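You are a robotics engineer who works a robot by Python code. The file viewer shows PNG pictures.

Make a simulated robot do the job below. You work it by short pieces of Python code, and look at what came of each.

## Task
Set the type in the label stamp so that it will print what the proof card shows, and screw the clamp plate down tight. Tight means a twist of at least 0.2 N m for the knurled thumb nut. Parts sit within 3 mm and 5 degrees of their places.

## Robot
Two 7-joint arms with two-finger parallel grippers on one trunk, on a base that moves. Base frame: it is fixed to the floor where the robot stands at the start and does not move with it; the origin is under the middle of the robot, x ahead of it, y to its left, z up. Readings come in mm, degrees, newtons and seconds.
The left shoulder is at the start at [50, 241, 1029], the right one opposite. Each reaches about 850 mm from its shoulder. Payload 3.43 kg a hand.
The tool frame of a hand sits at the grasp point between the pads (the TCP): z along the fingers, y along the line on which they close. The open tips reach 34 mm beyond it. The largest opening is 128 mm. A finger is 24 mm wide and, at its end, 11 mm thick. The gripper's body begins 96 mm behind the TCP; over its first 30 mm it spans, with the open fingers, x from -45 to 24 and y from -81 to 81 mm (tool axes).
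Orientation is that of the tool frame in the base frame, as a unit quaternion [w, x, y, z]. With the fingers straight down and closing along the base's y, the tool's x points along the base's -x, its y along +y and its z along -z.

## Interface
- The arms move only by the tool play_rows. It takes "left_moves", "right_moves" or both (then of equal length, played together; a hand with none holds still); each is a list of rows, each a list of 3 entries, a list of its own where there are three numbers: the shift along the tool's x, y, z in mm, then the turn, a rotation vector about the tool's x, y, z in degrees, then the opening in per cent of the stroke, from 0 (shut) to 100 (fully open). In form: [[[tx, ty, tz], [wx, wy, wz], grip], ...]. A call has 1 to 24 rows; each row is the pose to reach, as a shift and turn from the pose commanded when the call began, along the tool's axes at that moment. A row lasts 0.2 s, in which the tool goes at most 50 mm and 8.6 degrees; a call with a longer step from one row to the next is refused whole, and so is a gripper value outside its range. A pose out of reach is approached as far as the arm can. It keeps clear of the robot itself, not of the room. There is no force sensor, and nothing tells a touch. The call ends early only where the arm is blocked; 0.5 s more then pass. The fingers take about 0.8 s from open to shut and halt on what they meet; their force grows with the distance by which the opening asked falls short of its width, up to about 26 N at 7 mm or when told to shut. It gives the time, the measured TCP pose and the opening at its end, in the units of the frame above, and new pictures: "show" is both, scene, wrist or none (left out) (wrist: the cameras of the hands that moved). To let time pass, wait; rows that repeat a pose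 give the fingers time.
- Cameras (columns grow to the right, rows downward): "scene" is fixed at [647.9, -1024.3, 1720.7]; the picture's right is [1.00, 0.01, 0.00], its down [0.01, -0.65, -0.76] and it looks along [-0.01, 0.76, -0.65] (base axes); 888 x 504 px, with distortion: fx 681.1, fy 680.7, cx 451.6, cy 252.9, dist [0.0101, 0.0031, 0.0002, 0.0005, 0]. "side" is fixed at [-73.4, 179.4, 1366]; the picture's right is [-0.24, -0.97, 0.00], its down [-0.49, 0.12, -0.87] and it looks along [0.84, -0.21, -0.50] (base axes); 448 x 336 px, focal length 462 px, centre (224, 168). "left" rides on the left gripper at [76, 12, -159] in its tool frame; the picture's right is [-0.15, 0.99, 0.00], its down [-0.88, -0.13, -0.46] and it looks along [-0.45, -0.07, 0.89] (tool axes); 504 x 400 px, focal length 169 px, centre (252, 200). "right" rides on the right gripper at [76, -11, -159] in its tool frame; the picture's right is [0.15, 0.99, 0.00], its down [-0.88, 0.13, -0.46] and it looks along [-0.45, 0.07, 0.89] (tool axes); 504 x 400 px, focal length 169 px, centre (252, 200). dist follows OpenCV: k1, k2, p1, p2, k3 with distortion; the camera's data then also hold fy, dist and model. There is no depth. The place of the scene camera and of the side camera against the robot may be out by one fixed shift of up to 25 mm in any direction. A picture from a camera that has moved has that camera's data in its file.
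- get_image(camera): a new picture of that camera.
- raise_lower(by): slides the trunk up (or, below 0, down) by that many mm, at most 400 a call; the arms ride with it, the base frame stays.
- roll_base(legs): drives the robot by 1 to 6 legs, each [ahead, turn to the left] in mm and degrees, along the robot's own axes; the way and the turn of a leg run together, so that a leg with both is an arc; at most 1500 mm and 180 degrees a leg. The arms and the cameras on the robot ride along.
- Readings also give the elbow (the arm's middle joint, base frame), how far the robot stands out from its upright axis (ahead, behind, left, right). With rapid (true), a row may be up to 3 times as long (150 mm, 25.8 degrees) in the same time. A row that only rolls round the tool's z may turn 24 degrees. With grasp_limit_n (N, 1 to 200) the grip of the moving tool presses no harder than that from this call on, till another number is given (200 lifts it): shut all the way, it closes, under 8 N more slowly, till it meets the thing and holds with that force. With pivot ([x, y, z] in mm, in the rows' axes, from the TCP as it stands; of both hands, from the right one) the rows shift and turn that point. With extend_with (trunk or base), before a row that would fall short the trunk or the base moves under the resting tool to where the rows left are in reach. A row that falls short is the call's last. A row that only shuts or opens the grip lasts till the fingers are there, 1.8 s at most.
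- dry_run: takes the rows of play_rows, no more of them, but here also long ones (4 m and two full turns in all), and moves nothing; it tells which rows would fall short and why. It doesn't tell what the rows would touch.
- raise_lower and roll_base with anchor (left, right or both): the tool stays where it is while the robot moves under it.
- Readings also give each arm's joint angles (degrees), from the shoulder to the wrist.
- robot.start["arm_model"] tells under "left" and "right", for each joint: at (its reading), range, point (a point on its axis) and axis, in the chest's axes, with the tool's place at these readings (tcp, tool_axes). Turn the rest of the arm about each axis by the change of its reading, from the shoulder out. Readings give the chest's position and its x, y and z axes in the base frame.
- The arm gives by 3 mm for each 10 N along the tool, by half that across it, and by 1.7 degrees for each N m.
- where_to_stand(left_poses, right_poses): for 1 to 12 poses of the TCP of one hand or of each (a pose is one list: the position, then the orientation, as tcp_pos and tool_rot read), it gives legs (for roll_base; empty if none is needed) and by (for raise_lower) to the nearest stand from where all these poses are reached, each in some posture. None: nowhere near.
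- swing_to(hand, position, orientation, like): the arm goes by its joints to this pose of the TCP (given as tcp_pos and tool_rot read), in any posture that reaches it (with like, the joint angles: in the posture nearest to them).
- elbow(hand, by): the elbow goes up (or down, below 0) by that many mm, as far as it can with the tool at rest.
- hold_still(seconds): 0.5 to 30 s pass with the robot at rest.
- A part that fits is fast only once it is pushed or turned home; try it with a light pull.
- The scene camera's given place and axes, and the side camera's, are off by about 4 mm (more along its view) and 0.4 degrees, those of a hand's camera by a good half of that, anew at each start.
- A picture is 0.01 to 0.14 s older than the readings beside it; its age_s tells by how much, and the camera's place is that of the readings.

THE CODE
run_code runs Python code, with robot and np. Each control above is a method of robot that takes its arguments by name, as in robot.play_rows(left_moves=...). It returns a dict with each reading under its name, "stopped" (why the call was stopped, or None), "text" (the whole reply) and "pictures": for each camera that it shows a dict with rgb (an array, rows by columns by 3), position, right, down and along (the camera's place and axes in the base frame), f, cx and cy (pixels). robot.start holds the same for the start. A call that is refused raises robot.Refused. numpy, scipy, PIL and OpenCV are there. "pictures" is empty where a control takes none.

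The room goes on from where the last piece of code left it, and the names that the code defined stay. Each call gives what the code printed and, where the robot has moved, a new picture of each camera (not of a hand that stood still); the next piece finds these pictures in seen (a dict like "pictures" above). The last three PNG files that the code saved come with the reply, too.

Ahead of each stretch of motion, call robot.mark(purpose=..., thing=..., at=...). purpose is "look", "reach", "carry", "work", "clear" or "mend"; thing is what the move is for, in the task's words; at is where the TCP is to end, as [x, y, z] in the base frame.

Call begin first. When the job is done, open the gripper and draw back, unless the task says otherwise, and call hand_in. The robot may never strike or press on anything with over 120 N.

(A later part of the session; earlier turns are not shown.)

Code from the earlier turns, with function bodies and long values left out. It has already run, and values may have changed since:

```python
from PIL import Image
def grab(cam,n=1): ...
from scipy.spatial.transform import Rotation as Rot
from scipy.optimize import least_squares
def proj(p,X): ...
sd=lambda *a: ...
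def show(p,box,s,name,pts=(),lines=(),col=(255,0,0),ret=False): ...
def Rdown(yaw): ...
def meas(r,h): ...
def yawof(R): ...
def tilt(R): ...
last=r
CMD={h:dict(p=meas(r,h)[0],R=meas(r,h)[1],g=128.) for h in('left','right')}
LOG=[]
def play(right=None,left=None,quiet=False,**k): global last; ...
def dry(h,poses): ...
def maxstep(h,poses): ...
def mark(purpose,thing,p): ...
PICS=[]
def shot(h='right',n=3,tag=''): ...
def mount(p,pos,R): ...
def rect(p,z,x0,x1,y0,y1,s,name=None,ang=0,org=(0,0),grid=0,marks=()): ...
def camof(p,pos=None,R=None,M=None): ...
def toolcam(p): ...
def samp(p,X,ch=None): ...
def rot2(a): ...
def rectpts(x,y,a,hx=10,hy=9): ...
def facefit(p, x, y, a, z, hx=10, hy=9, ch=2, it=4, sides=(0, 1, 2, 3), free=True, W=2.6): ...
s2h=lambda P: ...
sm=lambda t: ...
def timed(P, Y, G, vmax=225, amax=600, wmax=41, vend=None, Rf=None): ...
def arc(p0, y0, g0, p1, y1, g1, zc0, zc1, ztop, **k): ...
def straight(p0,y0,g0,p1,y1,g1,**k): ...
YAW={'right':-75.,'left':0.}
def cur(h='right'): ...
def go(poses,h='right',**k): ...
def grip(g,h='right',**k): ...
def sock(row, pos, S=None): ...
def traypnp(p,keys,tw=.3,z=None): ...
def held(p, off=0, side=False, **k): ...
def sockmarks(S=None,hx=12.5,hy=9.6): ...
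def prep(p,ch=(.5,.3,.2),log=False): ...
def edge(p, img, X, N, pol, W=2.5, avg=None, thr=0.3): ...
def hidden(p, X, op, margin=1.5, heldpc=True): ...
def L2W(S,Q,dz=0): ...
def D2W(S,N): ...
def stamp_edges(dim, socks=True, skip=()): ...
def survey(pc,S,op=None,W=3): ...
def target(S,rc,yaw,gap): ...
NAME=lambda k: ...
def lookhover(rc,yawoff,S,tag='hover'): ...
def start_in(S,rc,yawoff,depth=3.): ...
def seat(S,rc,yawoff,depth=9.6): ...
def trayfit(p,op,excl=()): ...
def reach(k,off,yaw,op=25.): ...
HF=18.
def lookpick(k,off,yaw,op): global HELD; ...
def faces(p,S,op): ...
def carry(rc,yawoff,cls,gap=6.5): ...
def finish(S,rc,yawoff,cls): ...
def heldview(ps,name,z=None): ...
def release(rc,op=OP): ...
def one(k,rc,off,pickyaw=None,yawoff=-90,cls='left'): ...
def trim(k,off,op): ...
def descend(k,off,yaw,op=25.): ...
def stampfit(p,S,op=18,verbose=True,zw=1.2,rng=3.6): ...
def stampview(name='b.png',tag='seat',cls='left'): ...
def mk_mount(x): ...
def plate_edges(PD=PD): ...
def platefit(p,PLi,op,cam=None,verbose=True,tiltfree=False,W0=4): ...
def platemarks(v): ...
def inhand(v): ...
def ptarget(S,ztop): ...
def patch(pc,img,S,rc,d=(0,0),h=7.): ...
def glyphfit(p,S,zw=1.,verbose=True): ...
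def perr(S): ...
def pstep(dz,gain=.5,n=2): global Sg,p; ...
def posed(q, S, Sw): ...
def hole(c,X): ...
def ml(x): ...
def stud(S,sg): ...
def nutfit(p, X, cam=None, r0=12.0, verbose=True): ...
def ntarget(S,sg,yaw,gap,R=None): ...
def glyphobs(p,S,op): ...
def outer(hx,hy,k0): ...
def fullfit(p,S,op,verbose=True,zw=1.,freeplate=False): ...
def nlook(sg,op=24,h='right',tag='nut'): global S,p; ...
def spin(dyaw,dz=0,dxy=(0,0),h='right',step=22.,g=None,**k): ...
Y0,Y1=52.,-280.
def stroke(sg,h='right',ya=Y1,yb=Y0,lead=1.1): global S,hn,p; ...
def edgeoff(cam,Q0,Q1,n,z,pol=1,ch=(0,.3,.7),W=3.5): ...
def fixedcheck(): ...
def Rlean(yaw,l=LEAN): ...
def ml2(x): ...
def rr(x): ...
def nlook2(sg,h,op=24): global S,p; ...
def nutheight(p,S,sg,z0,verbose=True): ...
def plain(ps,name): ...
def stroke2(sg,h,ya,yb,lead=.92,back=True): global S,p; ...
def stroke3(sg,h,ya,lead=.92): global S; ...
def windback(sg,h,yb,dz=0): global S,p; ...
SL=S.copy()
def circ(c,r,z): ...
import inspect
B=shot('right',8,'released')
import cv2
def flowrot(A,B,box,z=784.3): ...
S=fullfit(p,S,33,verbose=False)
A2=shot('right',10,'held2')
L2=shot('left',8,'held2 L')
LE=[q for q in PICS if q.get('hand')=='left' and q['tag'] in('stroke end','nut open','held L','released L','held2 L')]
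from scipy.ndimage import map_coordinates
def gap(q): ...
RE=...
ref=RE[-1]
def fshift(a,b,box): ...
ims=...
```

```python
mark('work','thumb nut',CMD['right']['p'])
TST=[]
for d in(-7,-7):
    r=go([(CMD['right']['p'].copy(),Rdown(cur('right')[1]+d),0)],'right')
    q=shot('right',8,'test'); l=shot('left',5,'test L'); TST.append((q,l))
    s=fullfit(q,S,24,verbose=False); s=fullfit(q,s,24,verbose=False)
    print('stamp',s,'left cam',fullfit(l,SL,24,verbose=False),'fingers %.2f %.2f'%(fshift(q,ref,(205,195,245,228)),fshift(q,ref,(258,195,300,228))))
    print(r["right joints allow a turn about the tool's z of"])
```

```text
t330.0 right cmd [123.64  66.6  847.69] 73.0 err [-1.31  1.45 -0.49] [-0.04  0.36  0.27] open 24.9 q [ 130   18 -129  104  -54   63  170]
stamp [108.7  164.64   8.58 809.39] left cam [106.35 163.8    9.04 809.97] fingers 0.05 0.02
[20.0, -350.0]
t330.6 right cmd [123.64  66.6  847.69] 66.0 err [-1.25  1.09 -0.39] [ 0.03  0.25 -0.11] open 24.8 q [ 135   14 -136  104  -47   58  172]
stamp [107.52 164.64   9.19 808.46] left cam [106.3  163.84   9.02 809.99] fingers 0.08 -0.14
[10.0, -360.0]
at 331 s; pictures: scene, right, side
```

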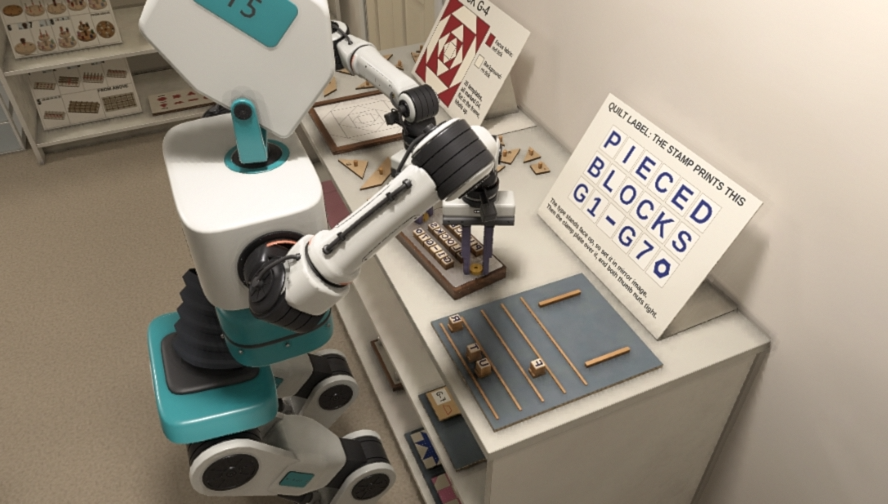

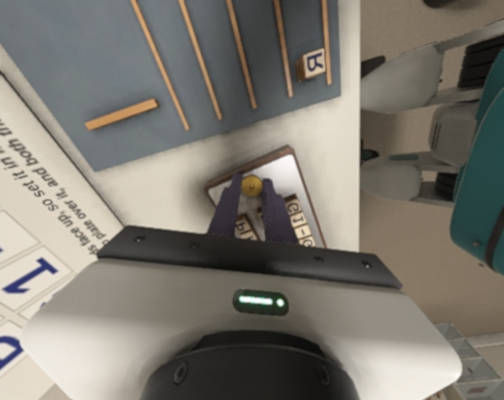

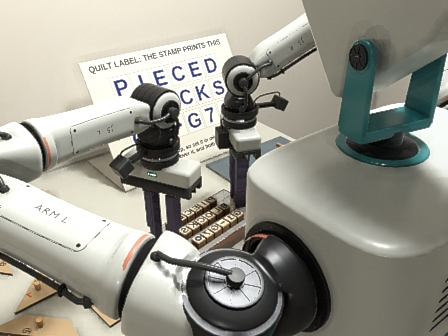

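```python
SC=[grab('scene',8)['rgb']]
mark('work','thumb nut',CMD['right']['p'])
grip(33,'right',quiet=True)
spin(Y0-cur('right')[1],1.2,(-.5,0),h='right',quiet=True)
p=shot('right',6,'nut open'); S=fullfit(p,S,33,verbose=False); S=fullfit(p,S,33,verbose=False); c=CMD['right']
t=c['R'].T@(np.r_[stud(S,-1),S[3]]-c['p']); print('open: stamp',S,'stud in tool',t); assert np.abs(t[:2]).max()<2.5
nutheight(p,S,-1,S[3]+14)
tw=stroke3(-1,'right',Y1,lead=.92)
A3=shot('right',8,'held3'); s=fullfit(A3,S,24,verbose=False); print(s); nutheight(A3,s,-1,s[3]+14)
flowrot(B,A3,(0,0,400,130))
print('left cam',fullfit(shot('left',5,'test L'),SL,24,verbose=False))
```

```text
open: stamp [105.96 164.92   9.15 807.34] stud in tool [ 1.11  0.75 41.54]
   nut top over stamp 13.71 lateral [-0.75  0.41] r 14.33 37
end: open 24.8 err [ 0.25 -0.8  -1.17] twist 0.35 stamp [108.69 165.36   8.31 809.58] tcp over stamp 38.4 other hand [ 0.75 -0.05  0.34]
[108.72 165.32   8.3  809.75]
   nut top over stamp 13.61 lateral [ 0.07 -0.  ] r 13.22 37
n 37 rot [0.15 0.07 0.5 ] shift [-1.63 -0.67 -1.41] mad 0.11454469927079458
left cam [106.26 163.81   9.   809.93]
at 340 s; pictures: scene, right, side
```

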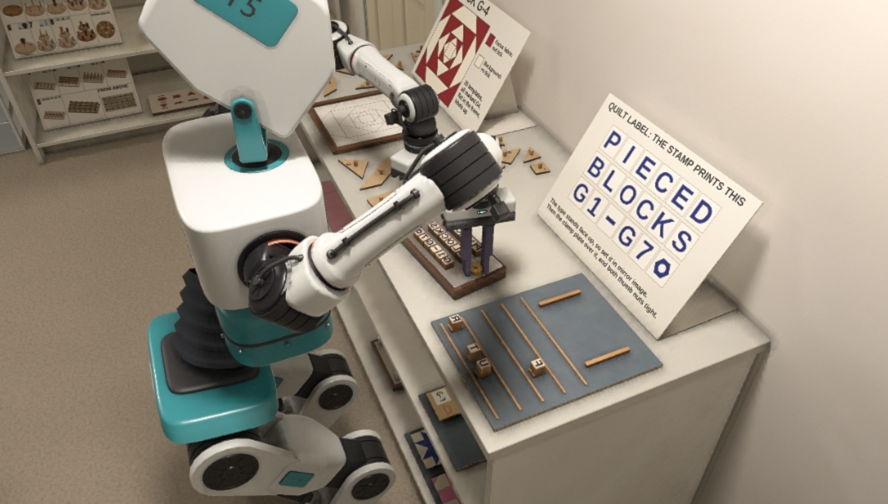

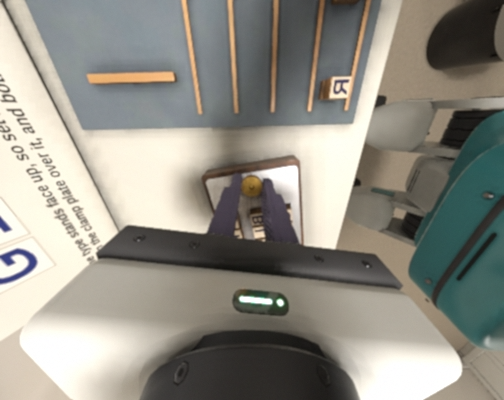

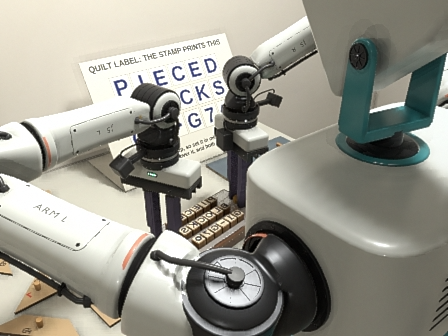

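```python
mark('work','thumb nut',CMD['right']['p'])
AL3=shot('left',6,'held3 L')
r=go([(CMD['right']['p'].copy(),Rdown(cur('right')[1]-1.),0)],'right')
A4=shot('right',8,'held4'); AL4=shot('left',6,'held4 L')
print('hand turned (cmd -1.0):'); flowrot(A3,A4,(0,0,400,130))
print('stamp',fullfit(A4,S,24,verbose=False))
print('left hand:'); flowrot(AL3,AL4,(200,0,504,160))
LE=[q for q in PICS if q.get('hand')=='left' and q['tag']=='stroke end']
print('left free->tight'); flowrot(LE[-2],LE[-1],(200,0,504,160)); print('left free->now'); flowrot(LE[-2],AL4,(200,0,504,160))
RE=[q for q in PICS if q.get('hand')=='right' and q['tag']=='stroke end']
for q in RE[1:]+[B]:
    print(q['tag'],q['cmd']['p']-RE[0]['cmd']['p'],end=' '); flowrot(RE[0],q,(0,0,400,130))
```

```text
t340.0 right cmd [123.14  66.6  847.97] 79.0 err [ 0.3  -0.93 -1.17] [0.2  0.1  0.46] open 24.7 q [ 133   17 -132  104  -51   60  161]
hand turned (cmd -1.0):
n 35 rot [ 0.07  0.1  -0.82] shift [-0.06 -0.09 -0.1 ] mad 0.06086181836057847
stamp [109.06 165.4    8.15 809.61]
left hand:
n 51 rot [-0.03  0.02 -0.  ] shift [-0.01  0.02  0.21] mad 0.03463783270677823
left free->tight
n 44 rot [0.24 0.18 0.77] shift [ 0.19  0.23 -0.47] mad 0.15659871852480478
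left free->now
n 44 rot [0.1  0.21 0.12] shift [ 0.17 -0.51 -0.46] mad 0.12041312528268122
stroke end [-0.31 -0.02 -2.09] n 44 rot [ 0.18  0.04 -0.32] shift [ 0.2  -0.17 -1.64] mad 0.11397118394323513
stroke end [-0.61  0.   -2.52] n 44 rot [-0.05  0.   -0.2 ] shift [ 0.09  0.26 -3.44] mad 0.10525242553978842
stroke end [-0.81 -0.06 -3.13] n 44 rot [-0.76 -0.09  0.04] shift [-0.41  1.11 -5.45] mad 0.12728390191080052
stroke end [-0.82 -0.2  -5.06] n 41 rot [-0.86  0.08  0.06] shift [-1.18  0.86 -8.03] mad 0.1702540042172842
stroke end [-1.12 -0.5  -5.36] n 42 rot [-0.14  0.31 -0.14] shift [-1.21 -0.59 -6.73] mad 0.14813893340544837
stroke end [-1.62 -0.5  -5.08] n 42 rot [-0.96  0.03  0.23] shift [-1.81  0.1  -8.69] mad 0.15204959685050312
released [-0.82 -0.2  -5.06] n 44 rot [-0.51  0.03 -0.29] shift [-0.03  0.16 -6.21] mad 0.1566634266975342
at 340 s; pictures: scene, side
```

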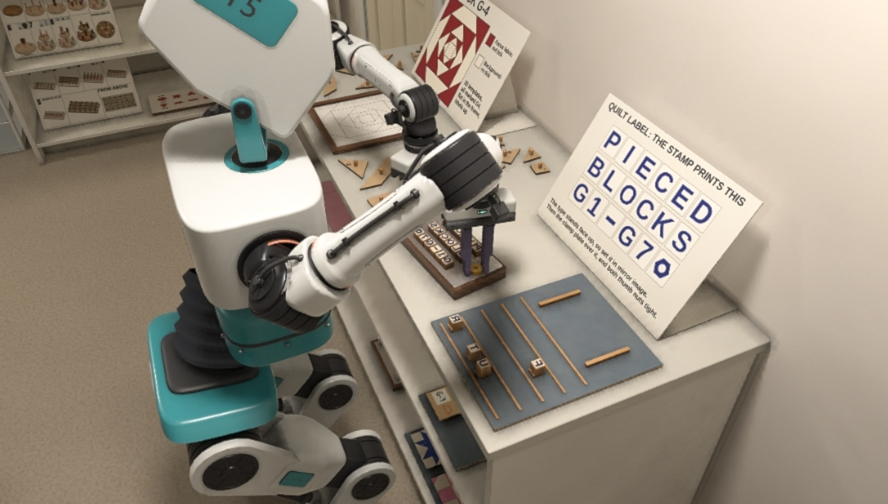

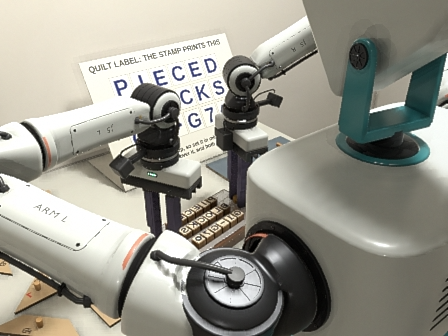

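```python
r=go([(CMD['right']['p'].copy(),Rdown(cur('right')[1]-2.),0)],'right')
A5=shot('right',8,'held5'); AL5=shot('left',6,'held5 L')
print('hand turned (cmd -2.0):'); flowrot(A4,A5,(0,0,400,130))
print('stamp',fullfit(A5,S,24,verbose=False))
print('left hand:'); flowrot(AL4,AL5,(200,0,504,160))
```

```text
t340.5 right cmd [123.14  66.6  847.97] 77.0 err [ 0.22 -1.11 -1.17] [0.1  0.05 0.49] open 25.0 q [ 133   16 -133  104  -51   59  163]
hand turned (cmd -2.0):
n 34 rot [-1.   -0.15 -1.98] shift [-0.47  0.84 -1.42] mad 0.1788228582705642
stamp [108.96 165.65   8.21 809.7 ]
left hand:
n 50 rot [-0.06  0.03 -0.01] shift [-0.03  0.03  0.32] mad 0.07003247933616308
at 341 s; pictures: scene, side
```

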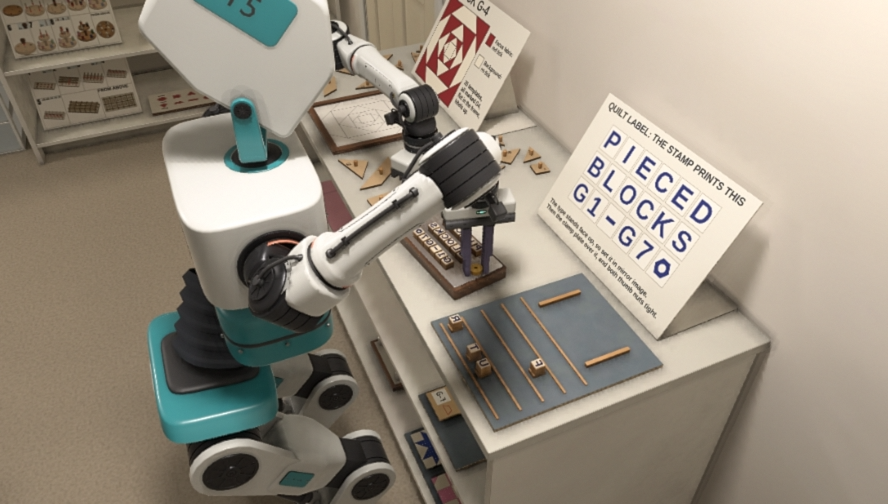

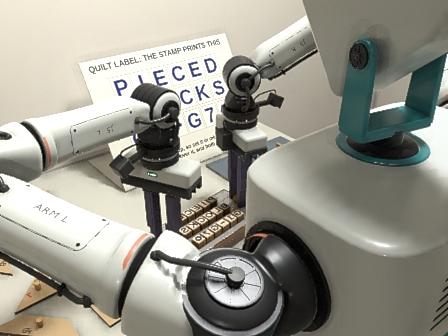

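```python
mark('clear','thumb nut',CMD['right']['p'])
r=grip(33,'right')
B5=shot('right',8,'released'); BL5=shot('left',6,'released L')
print('spring-back:'); flowrot(A5,B5,(0,0,400,130)); flowrot(B5,A5,(0,0,400,130))
s=fullfit(B5,S,33,verbose=False); s=fullfit(B5,s,33,verbose=False); print('stamp',s); nutheight(B5,s,-1,s[3]+14)
print('left hand:'); flowrot(AL5,BL5,(200,0,504,160))
ims=[np.array(Image.fromarray(np.clip(q['rgb'],0,255).astype(np.uint8)[150:235,200:305]).resize((105*7,85*7),Image.BICUBIC)) for q in (A5,B5)]
Image.fromarray(np.hstack(ims)).save('ends.png')
sc=grab('scene',10)['rgb']; Image.fromarray(np.clip(sc,0,255).astype(np.uint8)[225:305,430:520]).resize((900,800),Image.BICUBIC).save('sc.png')
```

```text
t341.5 right cmd [123.14  66.6  847.97] 77.0 err [ 1.22 -1.57 -1.37] [ 0.15 -0.05 -0.15] open 32.8 q [ 133   16 -133  104  -51   59  164]
spring-back:
n 33 rot [ 0.49  0.05 -0.79] shift [ 0.96 -0.57  1.06] mad 0.06468310342143013
n 32 rot [-0.43 -0.03  0.78] shift [-0.9   0.48 -0.93] mad 0.06251540537397204
stamp [106.39 165.45   9.1  808.64]
   nut top over stamp 13.23 lateral [-0.82  0.05] r 14.27 37
left hand:
n 47 rot [ 0.03 -0.02  0.01] shift [ 0.03 -0.03 -0.18] mad 0.044151643234840776
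at 342 s; pictures: scene, right, side, ends.png, sc.png
```

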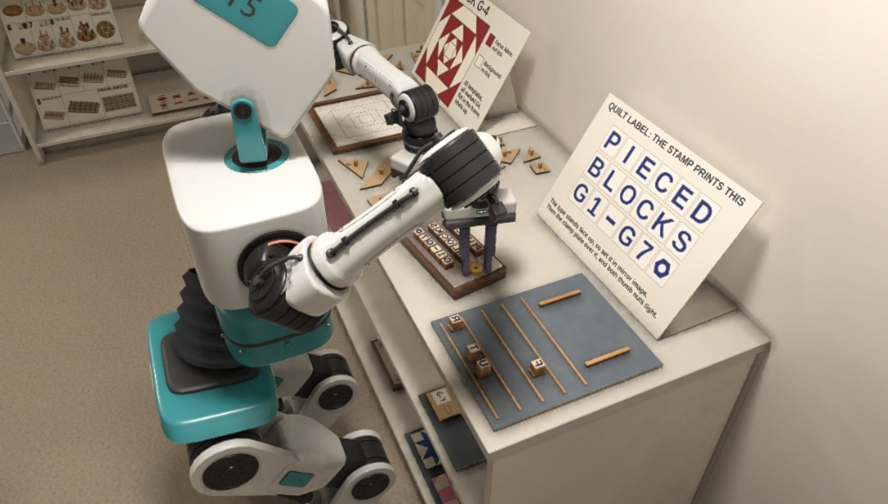

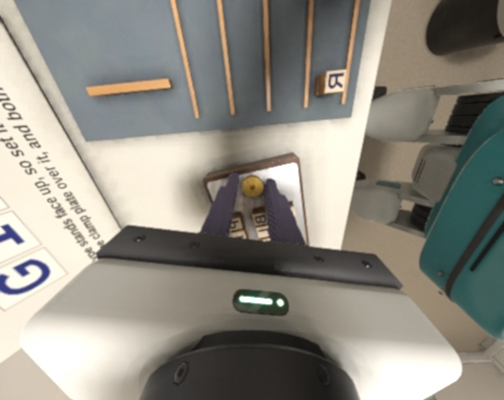

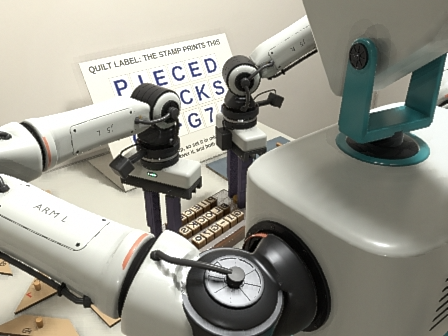

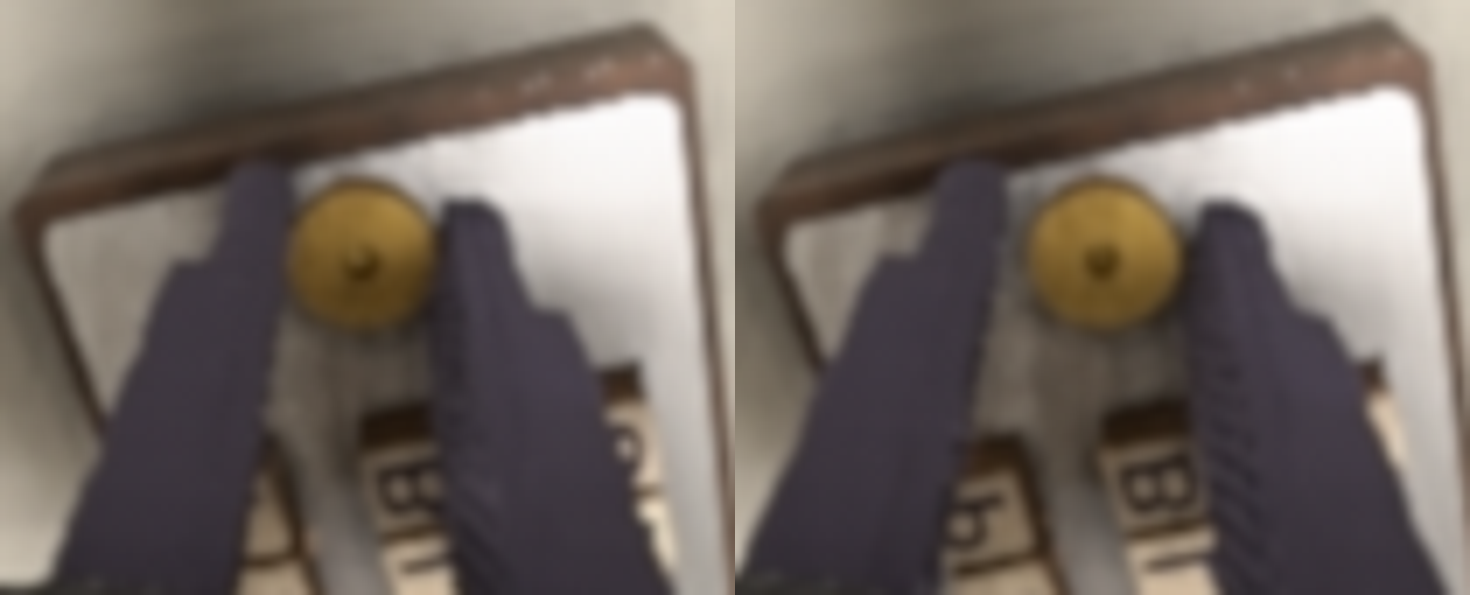

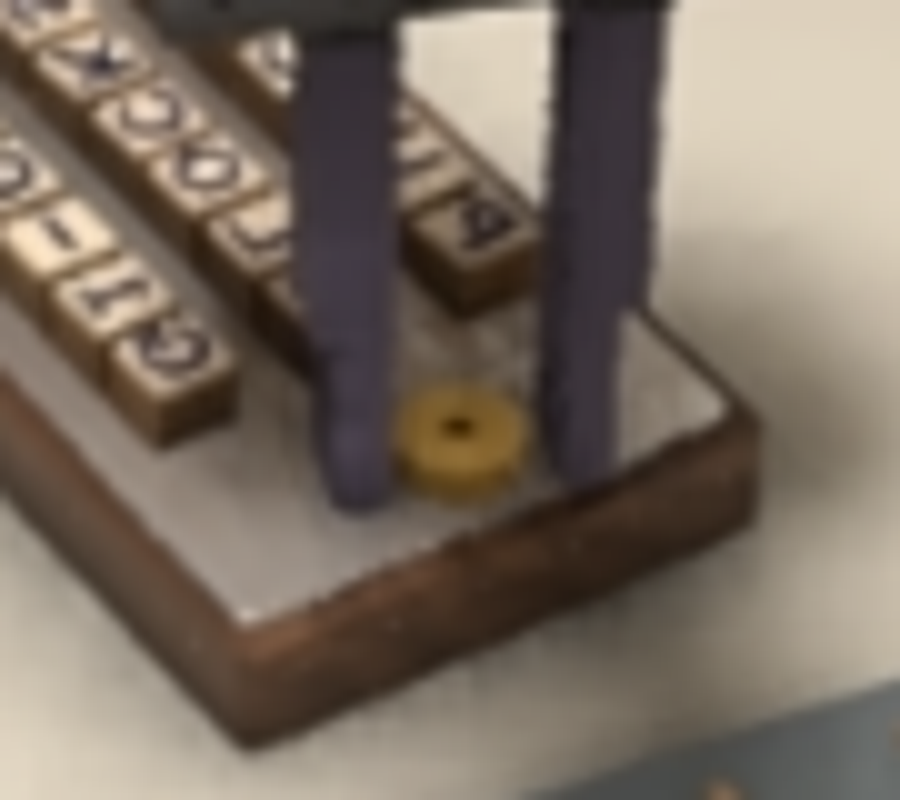

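```python
mark('work','thumb nut',CMD['right']['p']+[-.8,0,3])
spin(20,3.,(-.8,0),h='right',quiet=True)
B6=shot('right',6,'nut open'); s=fullfit(B6,S,33,verbose=False); s=fullfit(B6,s,33,verbose=False); c=CMD['right']
print('stamp',s,'stud in tool',c['R'].T@(np.r_[stud(s,-1),s[3]]-c['p']))
r=grip(0,'right')
p0,y0,_=cur('right')
r=go([(p0,Rdown(y0-a),0) for a in(3,8,13,17,19,20)],'right')
A6=shot('right',8,'held6'); s=fullfit(A6,S,24,verbose=False); s=fullfit(A6,s,24,verbose=False); print('stamp',s,'tcp over',p0[2]-s[3]); nutheight(A6,s,-1,s[3]+14)
flowrot(B5,A6,(0,0,400,130))
```

```text
stamp [106.8  165.5    8.7  809.14] stud in tool [-0.09  0.41 41.83]
t343.1 right cmd [122.34  66.6  850.97] 97.0 err [ 0.69 -0.63 -0.67] [0.02 0.16 0.09] open 23.7 q [ 131   18 -129  104  -54   63  146]
t344.7 right cmd [122.34  66.6  850.97] 77.0 err [ 1.11  0.05 -1.67] [-0.15  0.05  0.33] open 24.7 q [ 133   16 -132  104  -51   60  164]
stamp [107.85 164.87   8.34 809.7 ] tcp over 41.265695240972605
   nut top over stamp 13.57 lateral [ 0.24 -0.02] r 13.35 37
n 32 rot [ 0.39 -0.13  0.75] shift [-0.98  0.05  4.34] mad 0.11650062300149955
at 345 s; pictures: scene, right, side
```

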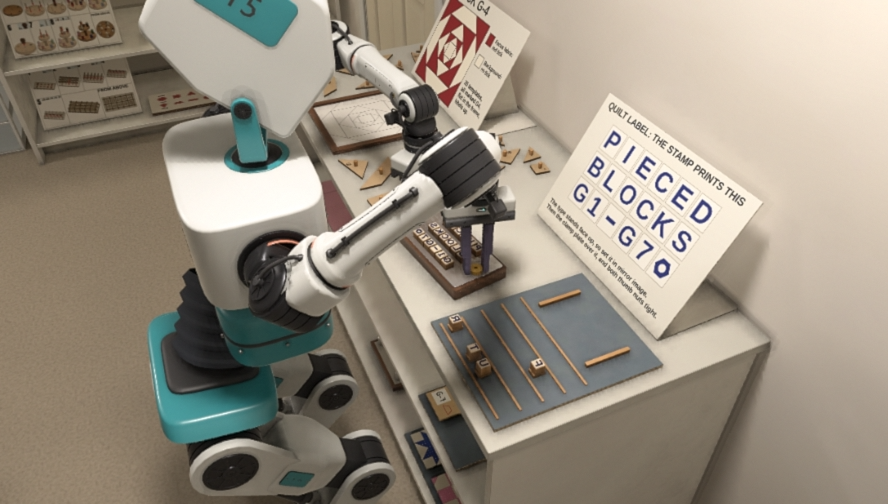

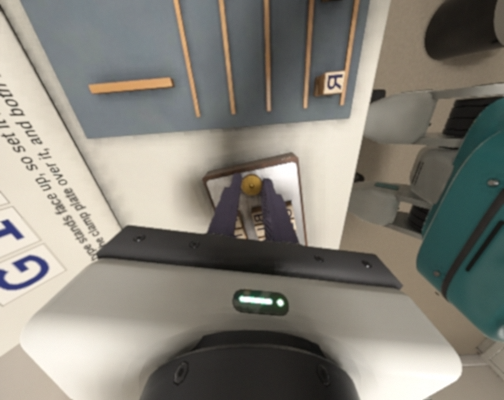

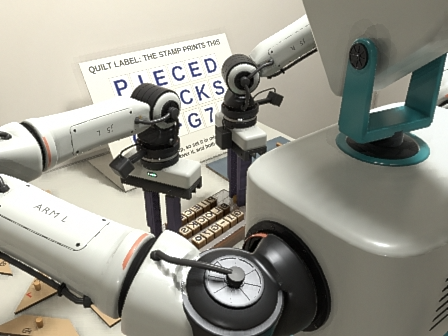

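```python
mark('work','thumb nut',CMD['left']['p'])
L0=shot('left',6,'pre nip')
p0,y0,_=cur('left')
r=go([(p0,Rdown(y0-a),0) for a in(2,4.5,6)],'left')
L1=shot('left',8,'nip'); print('stamp',fullfit(L1,SL,24,verbose=False))
print('turned (cmd -6):'); flowrot(L0,L1,(200,0,504,160))
```

```text
t345.6 left cmd [ 90.36 263.43 850.06] -68.0 err [ 0.66 -0.01  0.24] [-0.08 -0.08  0.84] open 24.0 q [ 104   34  -96  113  -78   88 -169]
stamp [104.99 163.64   8.34 809.64]
turned (cmd -6):
n 44 rot [ 0.04  0.11 -5.27] shift [ 0.31 -0.24  0.78] mad 0.30268287128524207
at 346 s; pictures: scene, left, side
```

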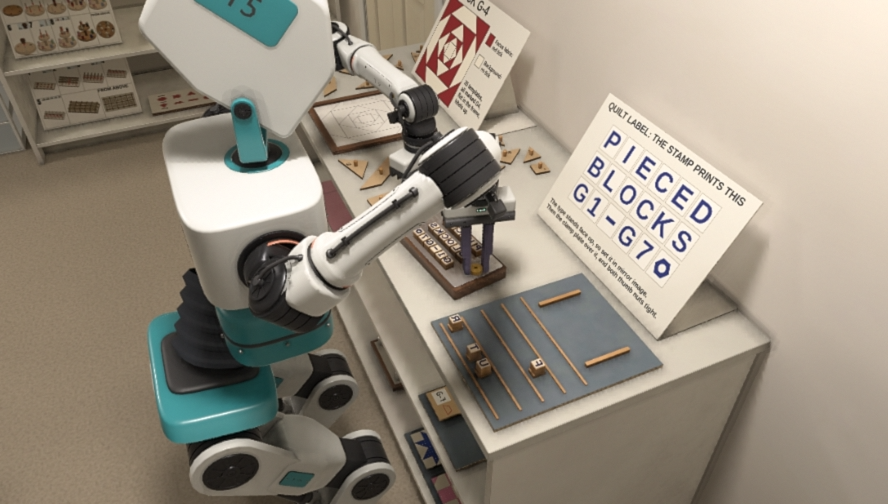

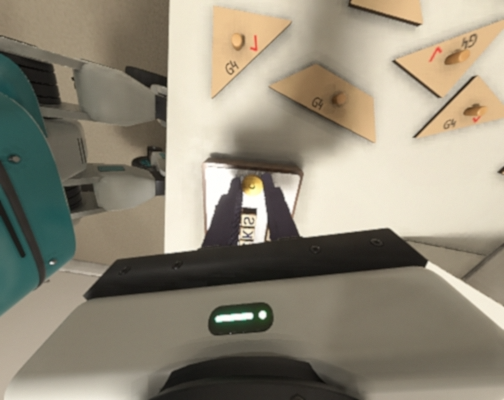

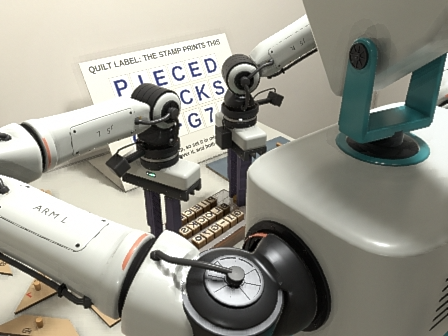

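```python
def away(h,pe,ye,n=9):
    p0,y0,_=cur(h); out=[(p0,Rdown(y0),38),(p0+[0,0,10],Rdown(y0),38),(p0+[0,0,32],Rdown(y0),38)]
    ps=p0+[0,0,32]; pe=np.array(pe,float); pm=np.r_[ps[:2],pe[2]-10]
    for i in range(1,n+1):
        u=i/n; b=u*(2-u)*.6+.4*u; w=u*u*(3-2*u)
        out.append(((1-b)**2*ps+2*b*(1-b)*pm+b*b*pe,Rdown(y0+(ye-y0)*w),38+(128-38)*min(1,u*1.3)))
    return out
PR=away('right',(70,-60,960),-180,n=10); PL=away('left',(140,400,960),0,n=10)
for P in(PR,PL):
    print(np.round([np.linalg.norm(b[0]-a[0]) for a,b in zip(P,P[1:])]),np.round([np.degrees(Rot.from_matrix(b[1]@a[1].T).magnitude()) for a,b in zip(P,P[1:])],1))
```

```text
[10. 22. 20. 18. 18. 18. 19. 19. 18. 17. 15. 12.] [ 0.   0.   2.9  7.8 11.5 14.  15.2 15.2 14.  11.5  7.8  2.9]
[10. 22. 20. 18. 18. 19. 20. 20. 19. 18. 16. 13.] [ 0.   0.   1.9  5.2  7.6  9.2 10.1 10.1  9.2  7.6  5.2  1.9]
at 346 s; pictures: none, as the robot has not moved
```

```python
print(dry('right',PR)[:200]); print(dry('left',PL)[:200])
mark('clear','label stamp',PR[-1][0])
r=play(right=PR,left=PL); YAW['right']=-180; YAW['left']=0
FR=shot('right',10,'final'); FL=shot('left',10,'final')
sc=grab('scene',10)['rgb']; sd=grab('side',10)['rgb']
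Image.fromarray(np.clip(sc,0,255).astype(np.uint8)[185:310,385:520]).resize((135*8,125*8),Image.BICUBIC).save('sc.png')
Image.fromarray(np.clip(sd,0,255).astype(np.uint8)[170:280,140:280]).resize((140*7,110*7),Image.BICUBIC).save('sd.png')
```

```text
every row is in reach
every row is in reach
Traceback (most recent call last):
  File "code113", line 3, in <module>
    r=play(right=PR,left=PL); YAW['right']=-180; YAW['left']=0
  File "code13", line 32, in play
    r=robot.play_rows(**{h+'_moves':torows(h,v[i:i+24]) for h,v in P.items()},**k); last=r
Refused: row 6 steps farther than a row can; nothing moved
at 346 s; pictures: scene, side
```

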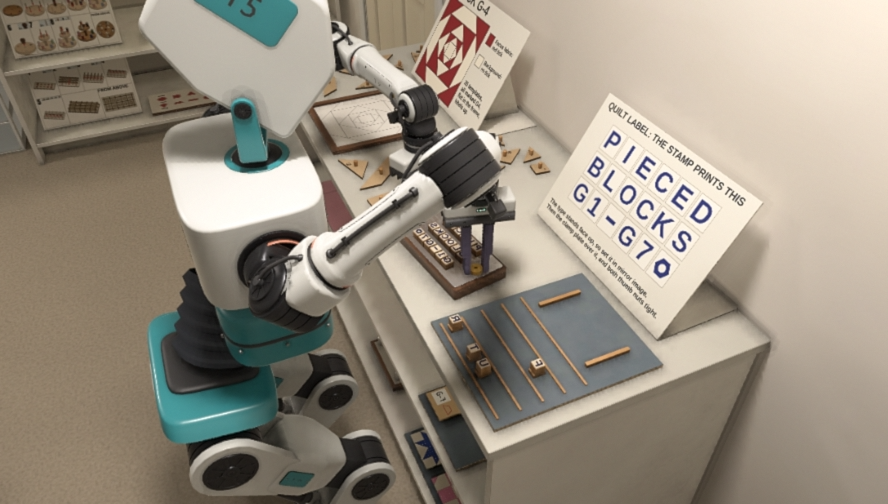

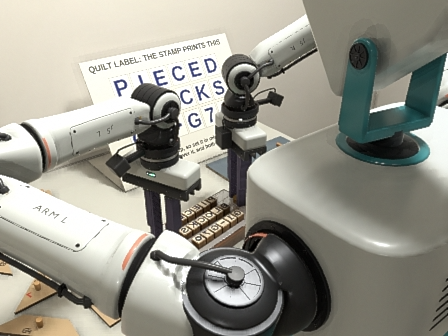

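```python
def away(h,pe,ye,n=11):
    p0,y0,_=cur(h); out=[(p0,Rdown(y0),38),(p0+[0,0,10],Rdown(y0),38),(p0+[0,0,32],Rdown(y0),38)]
    ps=p0+[0,0,32]; pe=np.array(pe,float); pm=np.r_[ps[:2],pe[2]-10]
    wt=np.ones(n); wt[0]=wt[-1]=.5; W=np.cumsum(wt)/wt.sum()
    for i in range(1,n+1):
        u=i/n; b=u*(2-u)*.6+.4*u
        out.append(((1-b)**2*ps+2*b*(1-b)*pm+b*b*pe,Rdown(y0+(ye-y0)*W[i-1]),38+(128-38)*min(1,u*1.3)))
    return out
PR=away('right',(70,-60,960),-200); PL=away('left',(140,400,960),-10)
mark('clear','label stamp',PR[-1][0])
r=play(right=PR,left=PL); YAW['right']=-200; YAW['left']=-10
FR=shot('right',10,'final'); FL=shot('left',10,'final')
sc=grab('scene',10)['rgb']; sd=grab('side',10)['rgb']
Image.fromarray(np.clip(sc,0,255).astype(np.uint8)[185:310,385:520]).resize((135*8,125*8),Image.BICUBIC).save('sc.png')
Image.fromarray(np.clip(sd,0,255).astype(np.uint8)[170:280,140:280]).resize((140*7,110*7),Image.BICUBIC).save('sd.png')
```

```text
t349.3 right cmd [ 70. -60. 960.] 160.0 err [ 0.14  0.83 -0.6 ] [-0.09 -0.21 -0.01] open 127.8 q [ 141   48 -118  115  -56   88   78]
t349.3 left cmd [140. 400. 960.] -10.0 err [ 0.75 -0.09 -0.5 ] [-0.14 -0.08 -0.01] open 128.0 q [ 118   49  -96  100  -70  102 -138]
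at 349 s; pictures: scene, right, left, side, sc.png, sd.png
```

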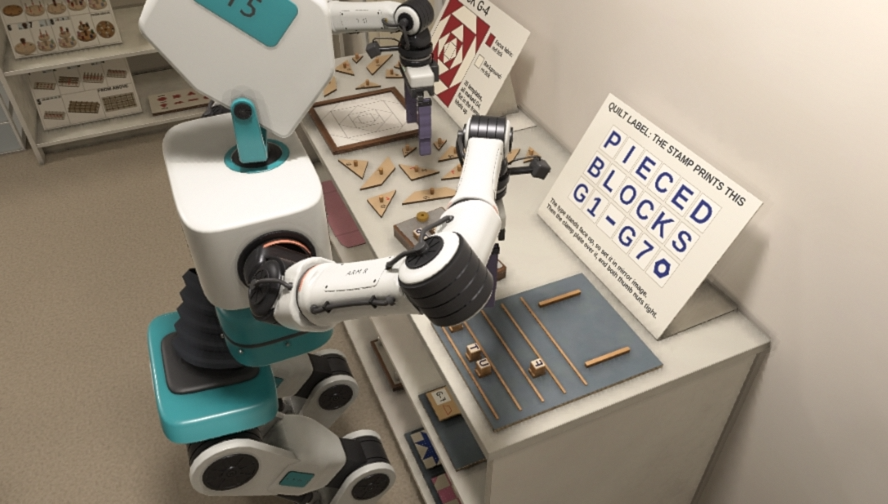

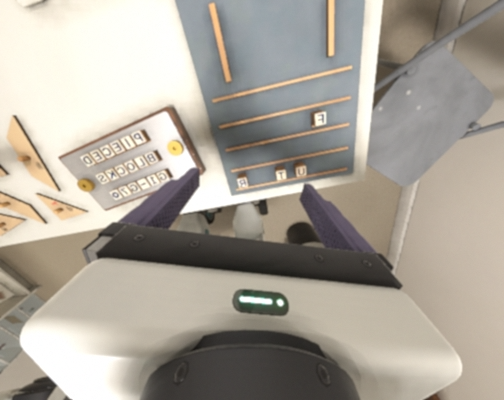

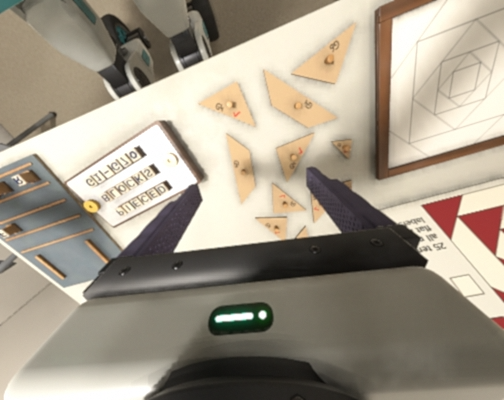

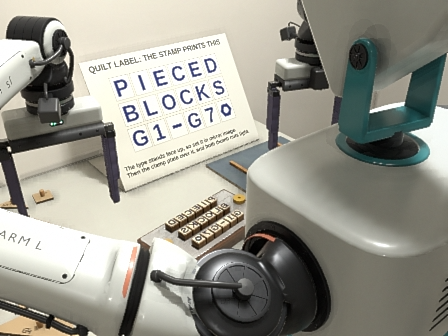

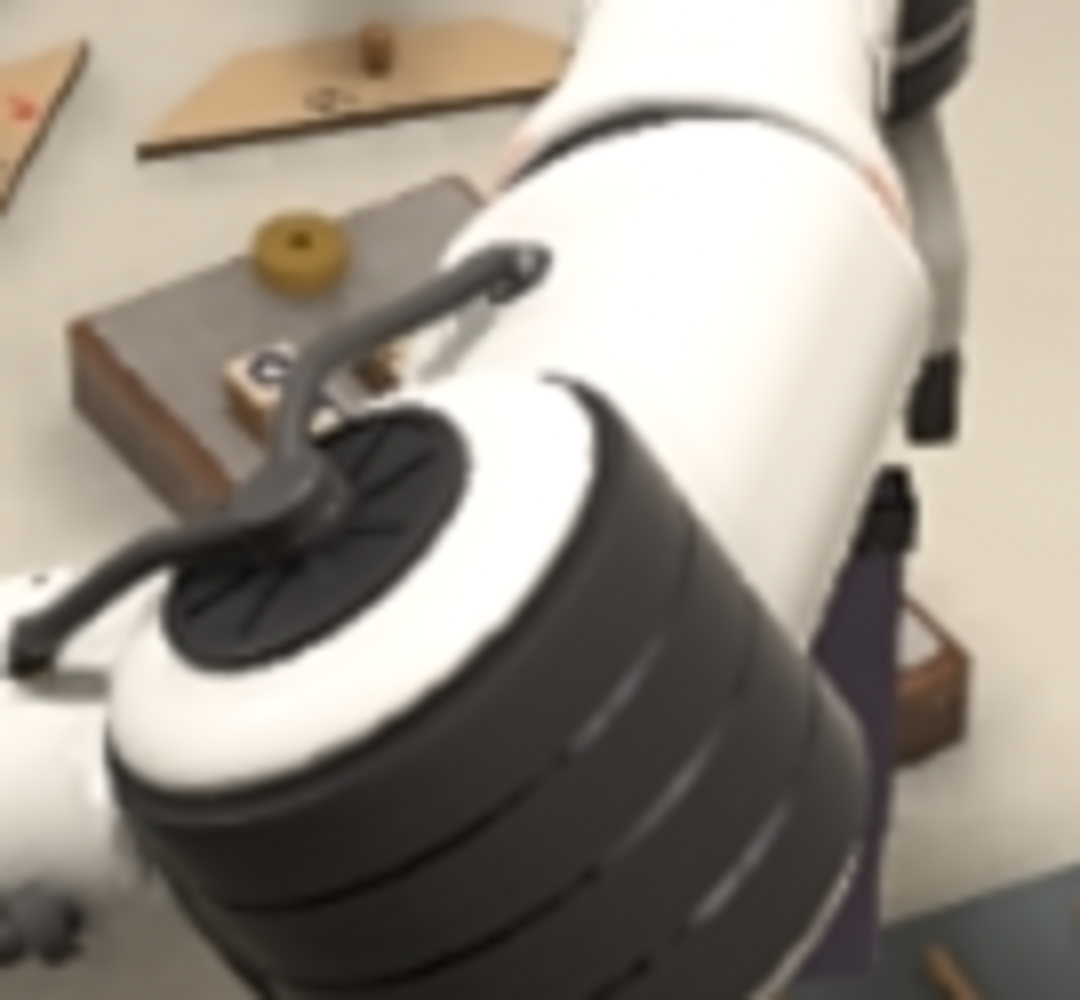

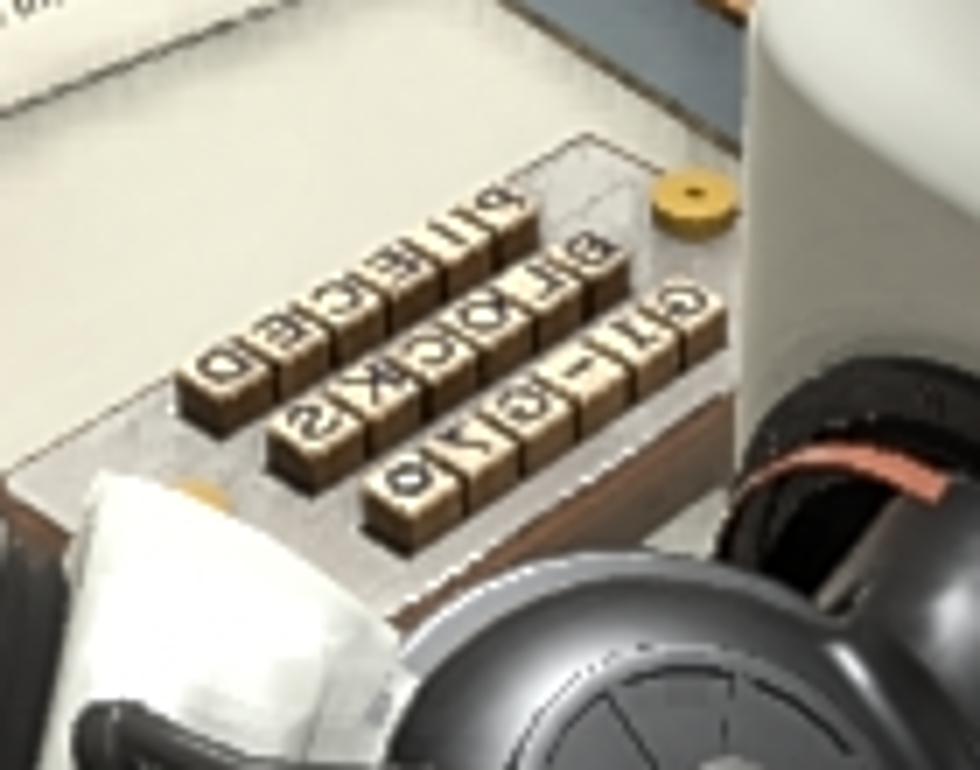

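```python
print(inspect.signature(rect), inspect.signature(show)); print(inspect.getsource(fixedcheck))
s=fullfit(FR,[106.6,165.2,9.0,808.5],128); s=fullfit(FR,s,128); SF=s
pc=camof(FR)
u,v=np.meshgrid(np.arange(-125,125,.25),np.arange(62,-62,-.25))   # mirrored: picture right = stamp's +y
X=np.c_[(np.c_[v.ravel(),u.ravel()]@rot2(s[2]).T+s[:2]),np.full(u.size,s[3]+HF)]
uv=proj(pc,X).astype(np.float32)
im=cv2.remap(np.clip(FR['rgb'],0,255).astype(np.uint8),uv[:,0].reshape(u.shape),uv[:,1].reshape(u.shape),cv2.INTER_CUBIC)
Image.fromarray(im).save('mirror.png')
from PIL import ImageDraw
def nutview(cam,rgb,s,sg,half=18,k=14):
    c=stud(s,sg); ctr=proj(cam,np.r_[c,s[3]+8][None])[0]; x0,y0=int(ctr[0])-half,int(ctr[1])-half
    I=Image.fromarray(np.clip(rgb,0,255).astype(np.uint8)[y0:y0+2*half,x0:x0+2*half]).resize((2*half*k,)*2,Image.BICUBIC); d=ImageDraw.Draw(I)
    a=np.linspace(0,2*np.pi,60)
    for z,col in((3,'cyan'),(13.3,'red')):
        q=(proj(cam,np.c_[c[0]+13*np.cos(a),c[1]+13*np.sin(a),0*a+s[3]+z])-[x0,y0]+.5)*k; d.line([tuple(t) for t in q],fill=col)
    return np.array(I)
sl=fullfit(FL,[106.6,165.2,9.3,809.3],128)
Image.fromarray(np.hstack([nutview(pc,FR['rgb'],s,-1),nutview(pc,FR['rgb'],s,1),nutview(camof(FL),FL['rgb'],sl,-1)])).save('nuts.png')
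print('right cam:'); nutheight(FR,s,-1,s[3]+13); nutheight(FR,s,1,s[3]+13)
```

```text
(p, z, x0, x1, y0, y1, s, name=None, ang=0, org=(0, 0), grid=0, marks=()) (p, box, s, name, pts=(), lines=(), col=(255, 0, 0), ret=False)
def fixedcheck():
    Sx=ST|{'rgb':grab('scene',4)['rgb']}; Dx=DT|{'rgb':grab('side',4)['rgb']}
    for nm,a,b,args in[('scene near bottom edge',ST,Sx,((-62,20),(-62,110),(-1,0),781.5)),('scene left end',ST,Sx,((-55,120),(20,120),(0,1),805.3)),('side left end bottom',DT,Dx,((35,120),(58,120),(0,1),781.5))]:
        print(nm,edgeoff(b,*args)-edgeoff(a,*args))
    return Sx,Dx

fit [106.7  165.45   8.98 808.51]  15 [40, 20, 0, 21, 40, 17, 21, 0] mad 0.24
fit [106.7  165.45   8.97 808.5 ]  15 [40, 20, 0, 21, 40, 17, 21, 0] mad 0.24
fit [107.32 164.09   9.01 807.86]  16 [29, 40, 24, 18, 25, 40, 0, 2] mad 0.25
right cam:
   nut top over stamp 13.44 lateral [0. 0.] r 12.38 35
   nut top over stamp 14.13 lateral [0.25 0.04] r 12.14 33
at 349 s; pictures: mirror.png, nuts.png
```

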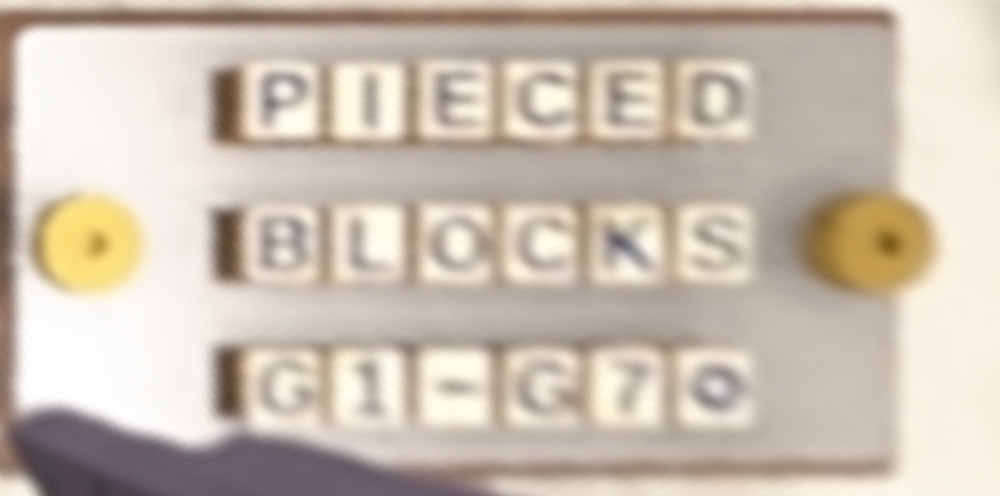

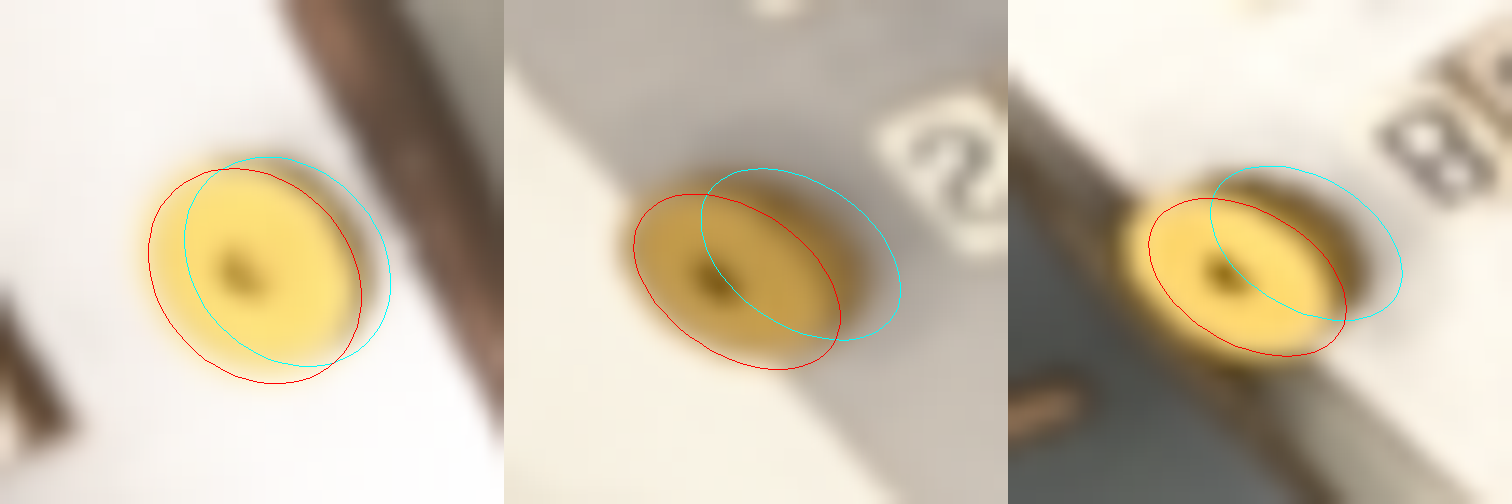

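Request:
hand_in()

```text
Handed in.
```

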